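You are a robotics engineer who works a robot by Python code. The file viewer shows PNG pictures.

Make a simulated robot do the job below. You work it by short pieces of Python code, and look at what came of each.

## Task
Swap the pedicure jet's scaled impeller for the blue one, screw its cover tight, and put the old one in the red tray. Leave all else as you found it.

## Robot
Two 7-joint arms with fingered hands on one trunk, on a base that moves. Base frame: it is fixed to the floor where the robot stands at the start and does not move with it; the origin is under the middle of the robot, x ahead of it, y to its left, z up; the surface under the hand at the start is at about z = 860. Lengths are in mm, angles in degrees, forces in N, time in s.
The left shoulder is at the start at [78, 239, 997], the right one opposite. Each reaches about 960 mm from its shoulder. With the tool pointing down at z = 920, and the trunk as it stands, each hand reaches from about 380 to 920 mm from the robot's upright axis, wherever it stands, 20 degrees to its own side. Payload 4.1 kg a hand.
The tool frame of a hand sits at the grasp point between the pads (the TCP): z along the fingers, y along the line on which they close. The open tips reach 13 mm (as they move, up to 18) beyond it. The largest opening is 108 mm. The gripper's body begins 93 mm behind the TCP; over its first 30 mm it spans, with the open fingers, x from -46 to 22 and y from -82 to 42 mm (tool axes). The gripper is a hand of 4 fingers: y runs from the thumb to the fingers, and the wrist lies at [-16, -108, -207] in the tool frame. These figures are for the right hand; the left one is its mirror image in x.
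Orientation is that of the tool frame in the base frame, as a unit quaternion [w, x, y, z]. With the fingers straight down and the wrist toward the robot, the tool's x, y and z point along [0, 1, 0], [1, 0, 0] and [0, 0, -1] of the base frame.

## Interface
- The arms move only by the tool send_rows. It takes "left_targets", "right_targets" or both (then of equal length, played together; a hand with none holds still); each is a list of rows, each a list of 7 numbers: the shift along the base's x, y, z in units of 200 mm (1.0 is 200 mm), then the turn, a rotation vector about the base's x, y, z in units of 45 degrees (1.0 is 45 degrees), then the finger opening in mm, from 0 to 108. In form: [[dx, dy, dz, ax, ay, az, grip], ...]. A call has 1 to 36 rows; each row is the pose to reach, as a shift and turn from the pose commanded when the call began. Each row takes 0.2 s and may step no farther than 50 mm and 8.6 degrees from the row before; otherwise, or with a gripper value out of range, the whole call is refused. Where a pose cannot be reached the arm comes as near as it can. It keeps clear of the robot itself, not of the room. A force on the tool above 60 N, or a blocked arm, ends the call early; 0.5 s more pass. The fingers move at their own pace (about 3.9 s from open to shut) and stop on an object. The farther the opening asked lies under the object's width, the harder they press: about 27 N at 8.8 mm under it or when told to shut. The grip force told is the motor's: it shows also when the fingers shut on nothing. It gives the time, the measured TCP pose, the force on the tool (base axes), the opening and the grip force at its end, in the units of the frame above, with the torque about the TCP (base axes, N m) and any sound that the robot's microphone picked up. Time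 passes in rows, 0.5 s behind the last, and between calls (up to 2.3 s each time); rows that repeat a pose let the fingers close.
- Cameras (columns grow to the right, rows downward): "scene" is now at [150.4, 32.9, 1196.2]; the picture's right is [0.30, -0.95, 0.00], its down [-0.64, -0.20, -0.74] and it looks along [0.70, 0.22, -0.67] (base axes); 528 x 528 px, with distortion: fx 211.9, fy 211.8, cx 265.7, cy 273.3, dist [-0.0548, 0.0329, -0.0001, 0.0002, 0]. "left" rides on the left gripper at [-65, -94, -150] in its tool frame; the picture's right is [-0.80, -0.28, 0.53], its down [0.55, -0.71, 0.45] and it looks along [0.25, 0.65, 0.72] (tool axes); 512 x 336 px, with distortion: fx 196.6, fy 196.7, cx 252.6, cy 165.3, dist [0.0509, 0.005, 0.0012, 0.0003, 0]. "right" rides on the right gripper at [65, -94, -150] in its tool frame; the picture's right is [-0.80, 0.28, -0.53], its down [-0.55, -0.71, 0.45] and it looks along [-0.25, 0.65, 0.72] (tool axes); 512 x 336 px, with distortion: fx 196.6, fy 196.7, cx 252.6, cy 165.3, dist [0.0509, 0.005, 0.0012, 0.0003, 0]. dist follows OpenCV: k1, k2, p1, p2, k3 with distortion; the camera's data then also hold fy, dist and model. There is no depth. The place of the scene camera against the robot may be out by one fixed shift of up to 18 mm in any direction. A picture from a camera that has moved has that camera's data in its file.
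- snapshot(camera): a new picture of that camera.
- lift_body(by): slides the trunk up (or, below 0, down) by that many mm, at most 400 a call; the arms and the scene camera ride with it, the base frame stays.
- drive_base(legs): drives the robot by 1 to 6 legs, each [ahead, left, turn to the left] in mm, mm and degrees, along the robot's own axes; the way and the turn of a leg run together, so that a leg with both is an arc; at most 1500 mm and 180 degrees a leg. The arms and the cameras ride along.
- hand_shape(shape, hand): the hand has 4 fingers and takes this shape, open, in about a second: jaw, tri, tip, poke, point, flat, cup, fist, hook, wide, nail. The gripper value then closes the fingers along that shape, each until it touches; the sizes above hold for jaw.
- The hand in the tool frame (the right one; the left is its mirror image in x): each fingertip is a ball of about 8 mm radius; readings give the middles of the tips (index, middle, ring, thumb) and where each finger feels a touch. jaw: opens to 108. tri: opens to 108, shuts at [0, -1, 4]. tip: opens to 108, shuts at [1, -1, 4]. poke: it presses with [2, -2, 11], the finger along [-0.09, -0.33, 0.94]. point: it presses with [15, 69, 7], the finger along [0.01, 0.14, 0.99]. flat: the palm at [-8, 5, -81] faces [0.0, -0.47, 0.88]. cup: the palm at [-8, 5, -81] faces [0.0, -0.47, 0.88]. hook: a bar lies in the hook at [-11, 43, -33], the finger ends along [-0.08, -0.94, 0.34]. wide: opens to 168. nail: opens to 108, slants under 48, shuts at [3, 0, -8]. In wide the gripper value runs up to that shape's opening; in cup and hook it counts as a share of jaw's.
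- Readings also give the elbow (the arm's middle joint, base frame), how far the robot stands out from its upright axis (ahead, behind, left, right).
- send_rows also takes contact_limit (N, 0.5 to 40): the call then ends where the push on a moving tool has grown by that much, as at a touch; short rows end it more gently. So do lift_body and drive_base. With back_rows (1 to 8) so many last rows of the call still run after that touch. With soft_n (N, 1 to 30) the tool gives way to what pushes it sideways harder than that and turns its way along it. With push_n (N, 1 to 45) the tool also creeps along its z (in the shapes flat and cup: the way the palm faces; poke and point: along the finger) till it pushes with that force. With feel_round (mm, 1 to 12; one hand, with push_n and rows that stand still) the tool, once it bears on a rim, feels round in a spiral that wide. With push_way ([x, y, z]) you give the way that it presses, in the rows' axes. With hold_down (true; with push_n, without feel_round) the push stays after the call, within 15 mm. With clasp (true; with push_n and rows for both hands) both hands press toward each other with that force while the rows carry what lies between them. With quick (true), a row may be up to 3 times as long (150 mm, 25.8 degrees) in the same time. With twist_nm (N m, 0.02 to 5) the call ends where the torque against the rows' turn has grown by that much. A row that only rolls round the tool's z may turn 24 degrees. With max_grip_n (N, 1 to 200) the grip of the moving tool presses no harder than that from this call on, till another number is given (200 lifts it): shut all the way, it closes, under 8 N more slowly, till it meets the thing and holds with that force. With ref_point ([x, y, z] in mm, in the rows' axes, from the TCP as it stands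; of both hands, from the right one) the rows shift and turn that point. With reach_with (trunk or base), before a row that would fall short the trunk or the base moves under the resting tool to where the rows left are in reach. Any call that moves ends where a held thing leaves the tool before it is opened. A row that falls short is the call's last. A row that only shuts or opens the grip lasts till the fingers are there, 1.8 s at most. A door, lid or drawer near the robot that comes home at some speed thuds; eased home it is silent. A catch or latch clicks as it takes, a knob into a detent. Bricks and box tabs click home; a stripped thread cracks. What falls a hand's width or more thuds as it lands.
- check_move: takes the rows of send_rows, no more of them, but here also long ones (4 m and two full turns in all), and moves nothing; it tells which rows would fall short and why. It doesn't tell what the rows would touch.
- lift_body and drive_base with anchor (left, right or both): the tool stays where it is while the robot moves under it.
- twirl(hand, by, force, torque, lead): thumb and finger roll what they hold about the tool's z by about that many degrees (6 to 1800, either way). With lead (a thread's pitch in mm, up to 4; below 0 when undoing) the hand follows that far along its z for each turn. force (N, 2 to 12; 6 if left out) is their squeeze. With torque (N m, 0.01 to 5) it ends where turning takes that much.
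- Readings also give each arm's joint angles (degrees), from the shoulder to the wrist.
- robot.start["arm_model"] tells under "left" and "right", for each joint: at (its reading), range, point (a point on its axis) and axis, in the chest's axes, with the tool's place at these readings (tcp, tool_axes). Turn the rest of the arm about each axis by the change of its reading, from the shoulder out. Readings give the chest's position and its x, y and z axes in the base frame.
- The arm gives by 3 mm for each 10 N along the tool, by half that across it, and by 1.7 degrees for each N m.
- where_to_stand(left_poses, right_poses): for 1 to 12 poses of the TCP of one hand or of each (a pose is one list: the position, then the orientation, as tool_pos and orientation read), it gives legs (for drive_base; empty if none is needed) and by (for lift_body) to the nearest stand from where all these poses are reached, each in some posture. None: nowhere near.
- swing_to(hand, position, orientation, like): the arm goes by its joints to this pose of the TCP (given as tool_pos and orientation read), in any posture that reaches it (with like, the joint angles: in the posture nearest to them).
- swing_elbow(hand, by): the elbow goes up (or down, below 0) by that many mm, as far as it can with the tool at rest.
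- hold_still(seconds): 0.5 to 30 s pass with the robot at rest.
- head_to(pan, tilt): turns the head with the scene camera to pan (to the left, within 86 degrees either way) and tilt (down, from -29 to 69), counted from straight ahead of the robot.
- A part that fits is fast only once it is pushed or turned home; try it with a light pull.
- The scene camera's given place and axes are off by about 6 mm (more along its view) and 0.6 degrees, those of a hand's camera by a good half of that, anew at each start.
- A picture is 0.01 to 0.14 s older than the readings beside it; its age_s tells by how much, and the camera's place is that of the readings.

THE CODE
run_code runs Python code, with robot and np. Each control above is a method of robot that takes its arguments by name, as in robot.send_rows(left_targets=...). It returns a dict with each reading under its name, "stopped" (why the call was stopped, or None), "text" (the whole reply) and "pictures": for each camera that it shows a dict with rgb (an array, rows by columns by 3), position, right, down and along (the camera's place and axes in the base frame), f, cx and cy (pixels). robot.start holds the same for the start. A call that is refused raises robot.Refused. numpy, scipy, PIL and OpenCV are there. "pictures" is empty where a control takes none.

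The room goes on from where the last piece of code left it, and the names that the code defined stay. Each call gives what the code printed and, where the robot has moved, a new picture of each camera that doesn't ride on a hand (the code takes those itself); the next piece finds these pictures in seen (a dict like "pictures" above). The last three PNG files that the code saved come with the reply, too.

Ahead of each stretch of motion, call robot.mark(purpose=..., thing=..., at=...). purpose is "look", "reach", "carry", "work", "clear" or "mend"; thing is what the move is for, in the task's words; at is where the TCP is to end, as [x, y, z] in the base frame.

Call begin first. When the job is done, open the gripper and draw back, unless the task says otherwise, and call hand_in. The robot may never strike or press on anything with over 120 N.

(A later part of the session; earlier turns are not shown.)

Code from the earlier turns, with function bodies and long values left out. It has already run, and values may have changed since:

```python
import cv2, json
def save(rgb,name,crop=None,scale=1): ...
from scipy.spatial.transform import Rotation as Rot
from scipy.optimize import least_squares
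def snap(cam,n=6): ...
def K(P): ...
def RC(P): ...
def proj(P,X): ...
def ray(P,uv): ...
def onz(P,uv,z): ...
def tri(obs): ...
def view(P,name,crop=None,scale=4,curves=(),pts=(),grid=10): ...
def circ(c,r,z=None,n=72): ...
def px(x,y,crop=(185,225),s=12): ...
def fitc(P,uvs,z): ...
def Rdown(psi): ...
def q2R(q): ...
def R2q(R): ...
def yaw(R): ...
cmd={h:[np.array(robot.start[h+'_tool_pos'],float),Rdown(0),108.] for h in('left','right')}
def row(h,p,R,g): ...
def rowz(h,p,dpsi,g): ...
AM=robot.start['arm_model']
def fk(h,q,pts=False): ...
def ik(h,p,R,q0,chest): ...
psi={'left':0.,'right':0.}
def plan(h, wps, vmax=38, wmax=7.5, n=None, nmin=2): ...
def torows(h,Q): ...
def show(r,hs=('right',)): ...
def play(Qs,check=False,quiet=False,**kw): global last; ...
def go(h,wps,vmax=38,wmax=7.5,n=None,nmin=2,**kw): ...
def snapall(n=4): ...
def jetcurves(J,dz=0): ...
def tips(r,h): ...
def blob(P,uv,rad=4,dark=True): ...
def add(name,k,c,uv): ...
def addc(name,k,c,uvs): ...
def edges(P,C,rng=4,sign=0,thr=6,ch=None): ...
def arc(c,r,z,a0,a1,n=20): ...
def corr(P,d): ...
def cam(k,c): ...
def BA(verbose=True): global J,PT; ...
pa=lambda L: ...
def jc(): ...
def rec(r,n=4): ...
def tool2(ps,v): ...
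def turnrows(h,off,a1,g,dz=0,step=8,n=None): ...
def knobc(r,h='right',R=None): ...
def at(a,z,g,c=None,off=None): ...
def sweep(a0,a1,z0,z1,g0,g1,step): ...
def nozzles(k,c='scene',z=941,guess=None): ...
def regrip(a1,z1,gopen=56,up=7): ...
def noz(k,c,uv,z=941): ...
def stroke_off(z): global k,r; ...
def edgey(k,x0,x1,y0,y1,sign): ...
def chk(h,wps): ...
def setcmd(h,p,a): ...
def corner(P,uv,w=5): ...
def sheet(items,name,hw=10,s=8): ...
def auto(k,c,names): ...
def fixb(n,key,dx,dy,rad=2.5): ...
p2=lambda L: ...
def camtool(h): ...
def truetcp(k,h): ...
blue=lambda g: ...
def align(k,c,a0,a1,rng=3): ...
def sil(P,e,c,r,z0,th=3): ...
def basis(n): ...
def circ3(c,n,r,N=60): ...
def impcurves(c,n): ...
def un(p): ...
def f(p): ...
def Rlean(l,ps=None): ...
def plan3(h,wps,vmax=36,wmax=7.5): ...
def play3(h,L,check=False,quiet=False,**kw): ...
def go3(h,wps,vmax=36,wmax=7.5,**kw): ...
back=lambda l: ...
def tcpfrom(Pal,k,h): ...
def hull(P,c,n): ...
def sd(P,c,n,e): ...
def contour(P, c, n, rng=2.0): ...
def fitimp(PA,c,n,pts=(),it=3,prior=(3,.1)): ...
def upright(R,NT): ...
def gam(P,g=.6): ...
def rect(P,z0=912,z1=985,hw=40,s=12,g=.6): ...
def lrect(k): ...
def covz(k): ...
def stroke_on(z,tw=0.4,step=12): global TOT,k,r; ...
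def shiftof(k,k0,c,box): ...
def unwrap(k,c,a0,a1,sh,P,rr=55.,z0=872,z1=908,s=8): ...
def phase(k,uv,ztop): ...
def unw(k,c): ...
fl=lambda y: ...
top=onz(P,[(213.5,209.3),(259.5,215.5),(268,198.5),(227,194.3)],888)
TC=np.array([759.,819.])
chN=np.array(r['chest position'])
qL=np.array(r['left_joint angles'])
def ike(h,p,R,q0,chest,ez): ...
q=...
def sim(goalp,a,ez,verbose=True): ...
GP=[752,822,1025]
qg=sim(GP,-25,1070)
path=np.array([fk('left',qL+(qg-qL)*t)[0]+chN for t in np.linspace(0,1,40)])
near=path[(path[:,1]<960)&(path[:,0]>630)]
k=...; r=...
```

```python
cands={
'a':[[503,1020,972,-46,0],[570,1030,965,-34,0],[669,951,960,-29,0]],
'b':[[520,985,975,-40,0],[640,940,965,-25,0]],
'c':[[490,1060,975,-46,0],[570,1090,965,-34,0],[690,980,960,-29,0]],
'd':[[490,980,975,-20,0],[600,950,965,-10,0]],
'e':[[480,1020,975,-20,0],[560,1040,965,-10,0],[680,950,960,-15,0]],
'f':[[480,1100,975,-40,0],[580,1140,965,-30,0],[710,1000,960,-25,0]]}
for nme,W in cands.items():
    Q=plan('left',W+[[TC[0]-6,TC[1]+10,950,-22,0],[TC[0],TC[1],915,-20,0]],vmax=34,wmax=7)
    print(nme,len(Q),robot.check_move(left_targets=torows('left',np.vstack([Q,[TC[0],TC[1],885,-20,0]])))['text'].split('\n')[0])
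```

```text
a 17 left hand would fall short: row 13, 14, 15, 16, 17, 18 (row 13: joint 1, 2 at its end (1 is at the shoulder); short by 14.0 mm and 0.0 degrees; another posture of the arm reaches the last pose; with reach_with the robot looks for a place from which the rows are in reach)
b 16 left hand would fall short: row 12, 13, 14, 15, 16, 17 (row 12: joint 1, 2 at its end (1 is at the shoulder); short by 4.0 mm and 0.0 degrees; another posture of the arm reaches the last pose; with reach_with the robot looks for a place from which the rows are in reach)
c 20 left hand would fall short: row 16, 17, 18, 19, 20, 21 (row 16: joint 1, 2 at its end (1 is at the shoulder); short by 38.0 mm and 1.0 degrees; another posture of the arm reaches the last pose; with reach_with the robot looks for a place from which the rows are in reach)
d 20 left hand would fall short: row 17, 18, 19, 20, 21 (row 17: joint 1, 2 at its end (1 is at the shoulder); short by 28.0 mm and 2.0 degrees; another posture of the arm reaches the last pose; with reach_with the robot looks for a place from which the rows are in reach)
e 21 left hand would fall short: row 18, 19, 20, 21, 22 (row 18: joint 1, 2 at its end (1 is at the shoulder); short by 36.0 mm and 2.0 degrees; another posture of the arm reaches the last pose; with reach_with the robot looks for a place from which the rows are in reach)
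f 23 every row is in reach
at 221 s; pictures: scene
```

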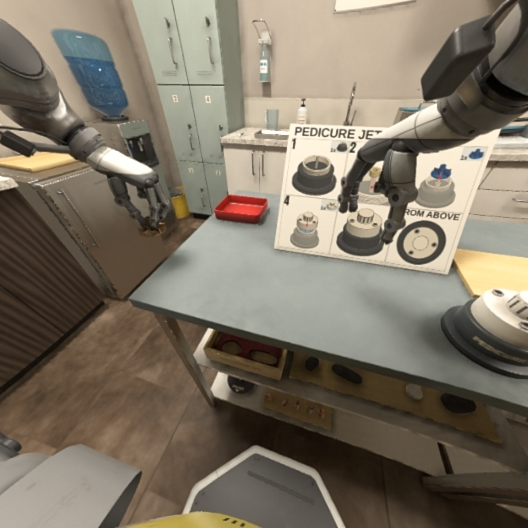

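```python
axis=np.array(r['robot x, y, heading'][:2])
def rot2(p,th): return axis+Rot.from_euler('z',th,degrees=True).apply([*(np.array(p[:2])-axis),0])[:2]
for th in(10,14,18):
    print('turn',-th,'left hand ends at',rot2(cmd['left'][0],-th),'right',rot2(cmd['right'][0],-th))
    T=rot2(TC,th)
    for a in(-40,-20,0):
        m=(T+cmd['left'][0][:2])/2
        Q=plan('left',[[*m,962,(-66+a+th)/2,0],[T[0]-8,T[1],945,a+th-3,0],[*T,915,a+th,0]],vmax=30,wmax=7)
        print('  ',a,robot.check_move(left_targets=torows('left',np.vstack([Q,[T[0]+8,T[1],882,a+th,0]])))['text'].split('\n')[0][:150])
Pn=cam(k,'scene'); Pl=cam(k,'left')
print('lower shelf corner',tri([(Pn,(212,394)),(Pl,(391,263))]),'table corner',tri([(Pn,(128.5,299)),(Pl,(433,200))]))
```

```text
turn -10 left hand ends at [542.88 837.98] right [460.53 404.9 ]
   -40 every row is in reach
   -20 every row is in reach
   0 every row is in reach
turn -14 left hand ends at [564.42 798.86] right [452.05 372.58]
   -40 every row is in reach
   -20 every row is in reach
   0 every row is in reach
turn -18 left hand ends at [583.17 758.33] right [441.34 340.93]
   -40 every row is in reach
   -20 every row is in reach
   0 every row is in reach
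lower shelf corner (array([390.18, 894.86,  79.79]), [array([-1.3,  1.1]), array([-2.3, -1.1])]) table corner (array([332.4 , 909.86, 852.41]), [array([-0.4,  0.2]), array([-1.2, -0.3])])
at 221 s; pictures: scene
```

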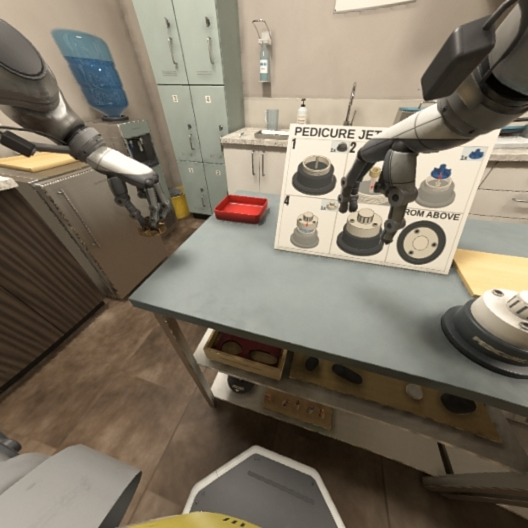

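```python
r=robot.drive_base(legs=[[0,0,-12]]); show(r,('left',)); print(r['robot x, y, heading'])
for h in('left','right'): setcmd(h,r[h+'_tool_pos'],yaw(q2R(r[h+'_orientation'])))
k=rec(r,3)
view(cam(k,'scene'),'a.png',(120,130,300,280),5,[circ(TC,31,862),np.vstack([top,top[:1]])])
if not r['stopped']:
    m=(TC+cmd['left'][0][:2])/2
    Q=plan('left',[[m[0],m[1]+3,962,-55,0],[TC[0]-6,TC[1],952,-34,0],[*TC,928,-32,0]],vmax=30,wmax=7)
    t=robot.check_move(left_targets=torows('left',np.vstack([Q,[*TC,882,-32,0]])))['text']; print(t)
    if t.startswith('every row'):
        r=play({'left':Q}); k=rec(r,4)
        view(cam(k,'left'),'c.png',None,2.2,[circ(TC,31,862)],grid=20)
        view(cam(k,'scene'),'b.png',(120,130,300,280),5,[circ(TC,31,862)])
```

```text
t 222.7 stopped: None
  left [555.3, 819.4, 961.4] psi -77.8 zaxis [-0.004, 0.002, -1.0] F [0.6, -0.3, -1.2] T [-0.01, 0.01, -0.01] gap 7.6 grip 13.7
   tips [[-10.4, 6.4, 4.3], [10.0, 10.0, 4.8], [26.8, -4.4, -70.6], [-0.3, -16.0, 3.3]] q [-21.8, 117.8, 33.7, 105.7, 145.4, -65.6, -48.2]
   left_touch : [[-4.9, 4.4, 3.5], [7.4, 6.6, 3.9], None, [1.4, -10.0, 4.1]]
[-11.6, 506.9, -11.6]
view 58
every row is in reach
left fingertips at the last pose, as now bent (base frame): [[760.0, 807.0, 878.0], [772.0, 822.0, 878.0], [770.0, 844.0, 953.0], [745.0, 827.0, 880.0]]
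t 225.3 stopped: None
  left [758.7, 818.3, 930.7] psi -31.8 zaxis [-0.003, -0.002, -1.0] F [0.2, -1.0, -0.9] T [0.03, -0.04, 0.04] gap 8.5 grip 14.0
   tips [[-10.4, 6.4, 4.3], [10.0, 10.0, 4.8], [26.8, -4.4, -70.6], [-0.3, -16.0, 3.3]] q [-54.1, 140.9, 45.6, 81.4, 135.5, -39.7, -12.0]
   left_touch : [[-4.7, 4.1, 4.6], [6.9, 5.8, 3.5], None, [1.4, -9.9, 2.9]]
   left joints allow a turn about the tool's z of : [20.0, -80.0]
view 59
at 225 s; pictures: scene, a.png, c.png, b.png
```

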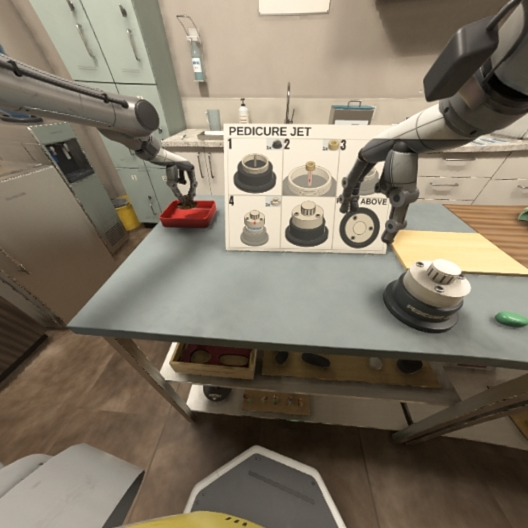

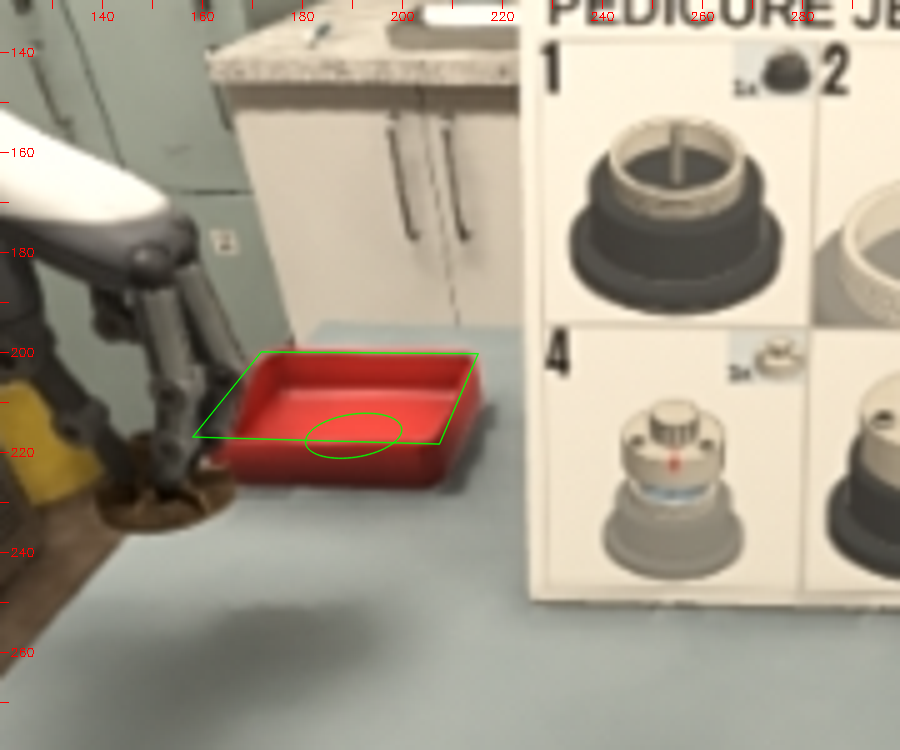

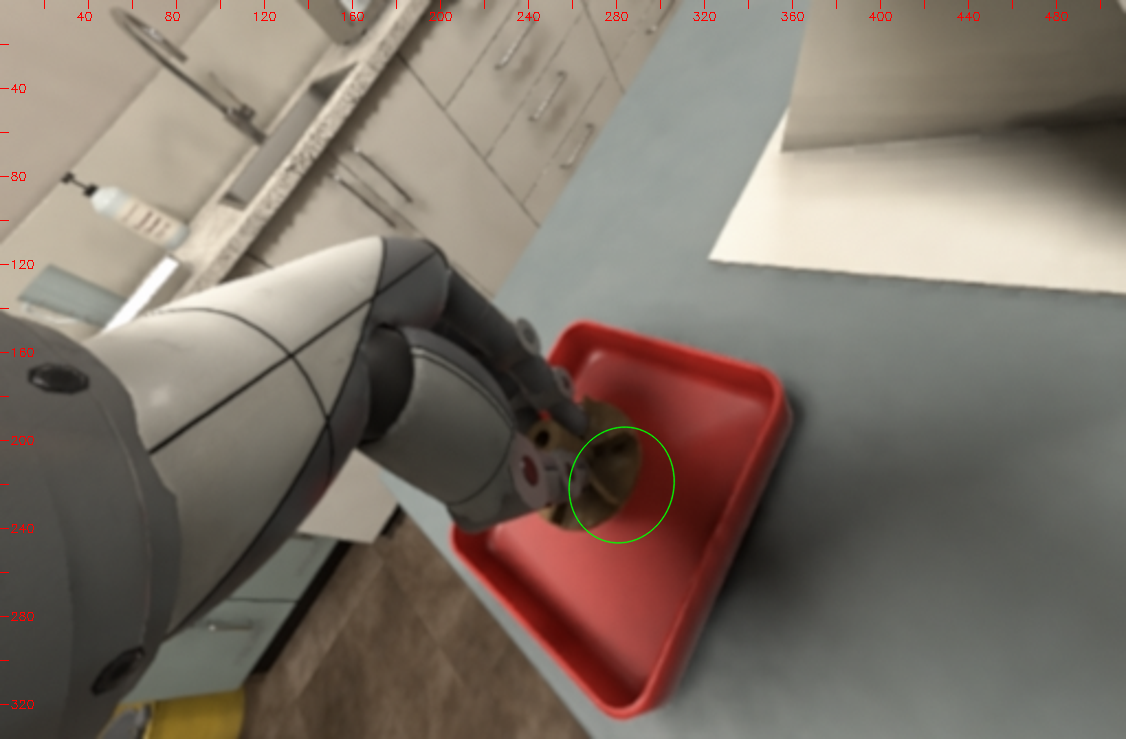

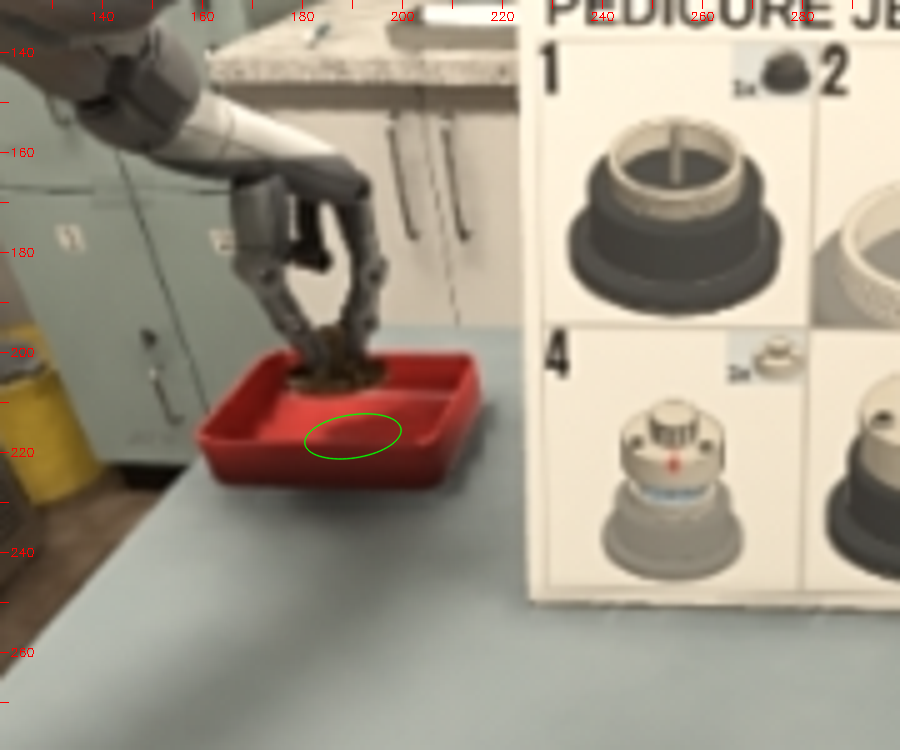

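```python
r=go('left',[[*TC,880,-32,0]],vmax=3.6,contact_limit=3)
if r['stopped'] and r['left_tool_pos'][2]<897:
    robot.mark(purpose='clear',thing="the scaled impeller",at=[600,850,1020])
    r=robot.send_rows(left_targets=[[0,0,0,0,0,0,44]]); cmd['left'][2]=44.; show(r,('left',))
k=rec(r,4)
view(cam(k,'left'),'c.png',(170,100,400,336),4,[],grid=20)
```

```text
t 228.8 stopped: stopped in row 15 (left hand): the force on the tool changed by as much as was asked; the commanded pose now lies on the row's line, as far along as the tool got
  left [759.2, 817.8, 888.6] psi -31.8 zaxis [-0.003, -0.004, -1.0] F [0.2, 0.3, 1.7] T [-0.06, -0.05, 0.0] gap 8.7 grip 13.7
   tips [[-8.8, 6.2, 4.2], [9.7, 8.6, 3.8], [26.8, -4.4, -70.6], [-0.3, -16.0, 3.3]] q [-57.9, 141.2, 45.2, 83.4, 134.8, -34.3, -12.1]
   left_touch : [[-5.4, 5.6, 7.0], [7.2, 4.9, 4.2], None, [0.7, -10.9, 2.7]]
   left joints allow a turn about the tool's z of : [20.0, -10.0]
   stopped in row 15 (left hand) : the force on the tool changed by as much as was asked; the commanded pose now lies on the row's line, as far along as the tool got
t 230.5 stopped: None
  left [759.2, 817.8, 888.1] psi -31.8 zaxis [-0.003, -0.002, -1.0] F [0.4, -0.1, -0.2] T [-0.01, 0.02, -0.02] gap 46.5 grip 0.1
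   tips [[-8.7, 29.4, 2.9], [10.6, 29.7, 3.7], [27.2, -7.1, -59.5], [2.8, -30.5, 3.2]] q [-57.9, 141.2, 45.2, 83.4, 134.8, -34.4, -12.0]
   left_mean force : [-0.19, -0.06, 1.0]
   right_mean force : [-0.18, 0.25, -0.04]
   left joints allow a turn about the tool's z of : [20.0, -10.0]
view 60
at 230 s; pictures: scene, c.png
```

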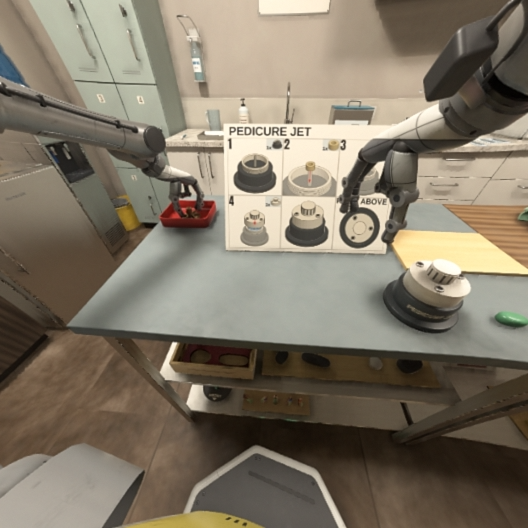

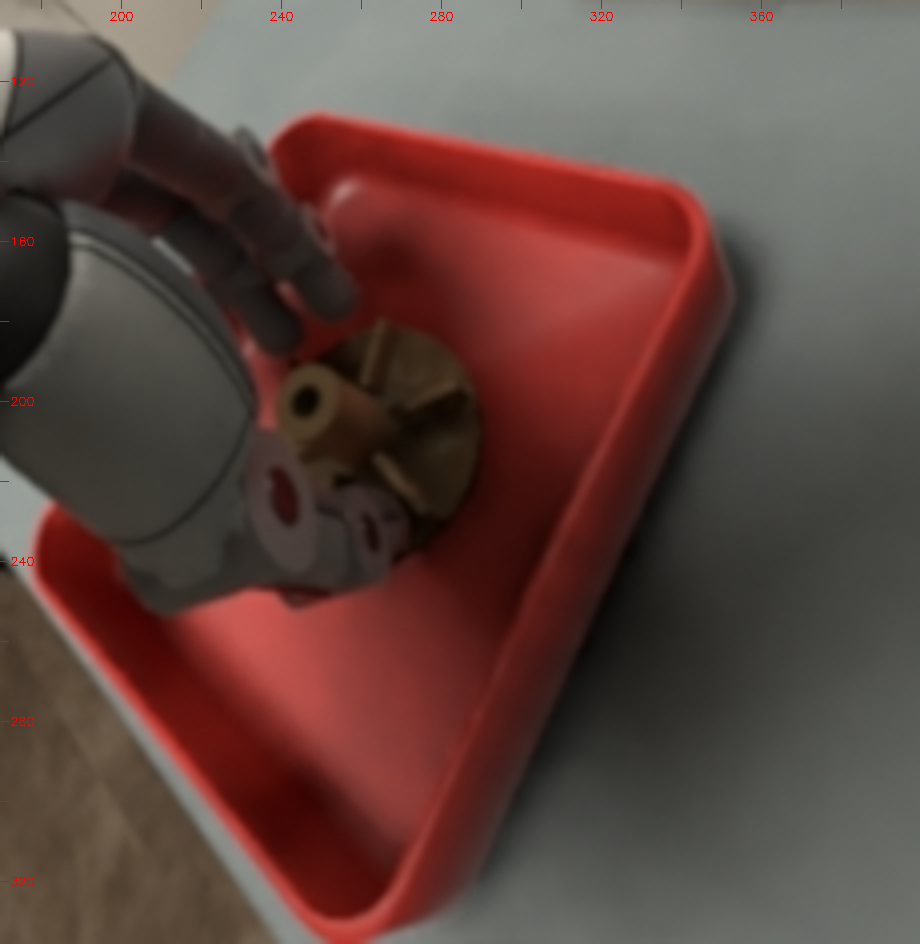

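```python
p=cmd['left'][0].copy(); a=psi['left']
Q=plan('left',[[p[0]-2,p[1],935,a,44],[700,830,995,a,70],[600,850,1020,a,90]],vmax=30)
t=robot.check_move(left_targets=torows('left',Q))['text']; print(t)
if t.startswith('every row'):
    r=play({'left':Q})
k=rec(r,6)
view(cam(k,'scene'),'a.png',(140,170,260,260),8,[np.vstack([top,top[:1]])])
view(cam(k,'scene'),'b.png',(360,220,528,350),6)
view(cam(k,'right'),'c.png',None,2)
print(r['text'])
```

```text
every row is in reach
left fingertips at the last pose, as now bent (base frame): [[620.0, 827.0, 1016.0], [630.0, 843.0, 1016.0], [608.0, 877.0, 1080.0], [575.0, 869.0, 1017.0]]
t 233.0 stopped: None
  left [601.3, 849.9, 1019.4] psi -31.9 zaxis [-0.007, -0.004, -1.0] F [0.4, -0.1, -0.8] T [-0.01, 0.0, 0.0] gap 88.1 grip 0.2
   tips [[-9.1, 52.3, 3.8], [9.6, 49.9, 3.7], [27.2, -7.1, -59.5], [6.3, -50.8, 3.3]] q [-16.2, 112.1, 37.7, 111.4, 112.3, -63.5, 10.5]
   left joints allow a turn about the tool's z of : [110.0, -150.0]
view 61
time: 233.0
left_tool_pos: [601.3, 849.9, 1019.4]
left_orientation: [0.0, 0.874, 0.485, -0.004]
left_ft_force: [0.4, -0.1, -0.8]
left_wrist_torque: [-0.01, 0.0, 0.0]
left_finger_gap: 88.1
left_finger_force: 0.2
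left_shape: tri
left_fingertips: [[-9.1, 52.3, 3.8], [9.6, 49.9, 3.7], [27.2, -7.1, -59.5], [6.3, -50.8, 3.3]]
left_joint angles: [-16.2, 112.1, 37.7, 111.4, 112.3, -63.5, 10.5]
left_elbow: [216.3, 1061.5, 1151.7]
right_tool_pos: [457.7, 389.1, 1040.2]
right_orientation: [0.0, 0.58, 0.814, 0.002]
right_ft_force: [0.2, -0.2, -0.9]
right_wrist_torque: [-0.01, 0.01, 0.0]
right_finger_gap: 77.7
right_finger_force: 0.2
right_shape: tri
right_fingertips: [[10.1, 47.0, 4.2], [-9.2, 47.7, 4.0], [-27.1, -7.4, -59.9], [-5.0, -47.2, 2.3]]
right_joint angles: [108.0, 58.5, -63.2, 111.3, -86.2, 78.0, -128.7]
right_elbow: [273.4, 20.9, 1196.0]
left joints allow a turn about the tool's z of: [110.0, -150.0]
trunk travel left (down, up): [-502.0, 438.0]
robot x, y, heading: [-11.6, 506.9, -11.6]
stands out: [608.0, 289.0, 672.0, 487.0]
chest position: [-5.4, 509.5, 994.8]
chest axes: [[0.9787, -0.2053, -0.0031], [0.2053, 0.9787, -0.0014], [0.0033, 0.0008, 1.0]]
head pan, tilt: [17.5, 42.2]
at 233 s; pictures: scene, a.png, b.png, c.png
```

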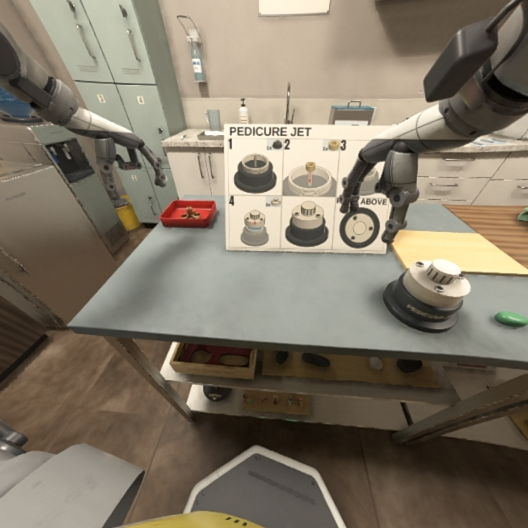

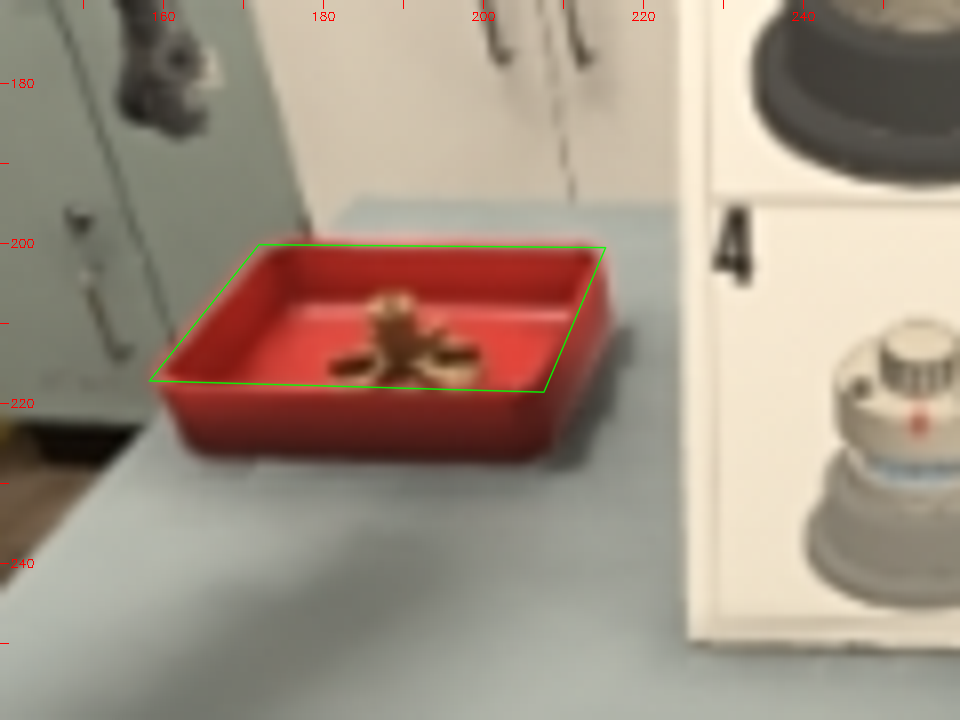

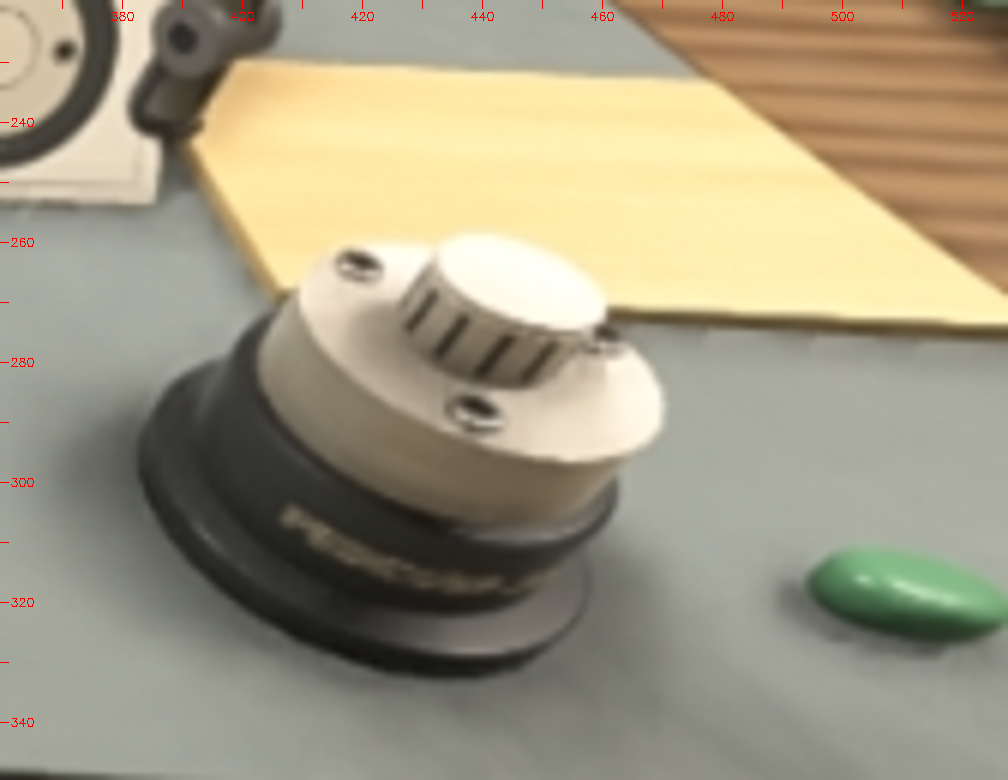

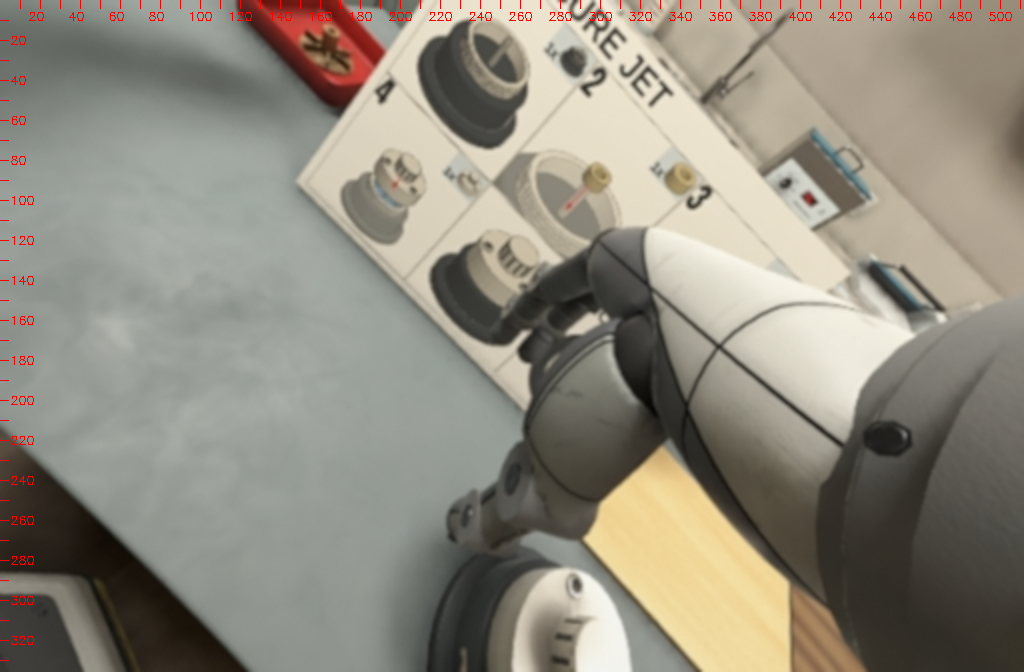

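Request:
hand_in()

```text
Handed in.
```

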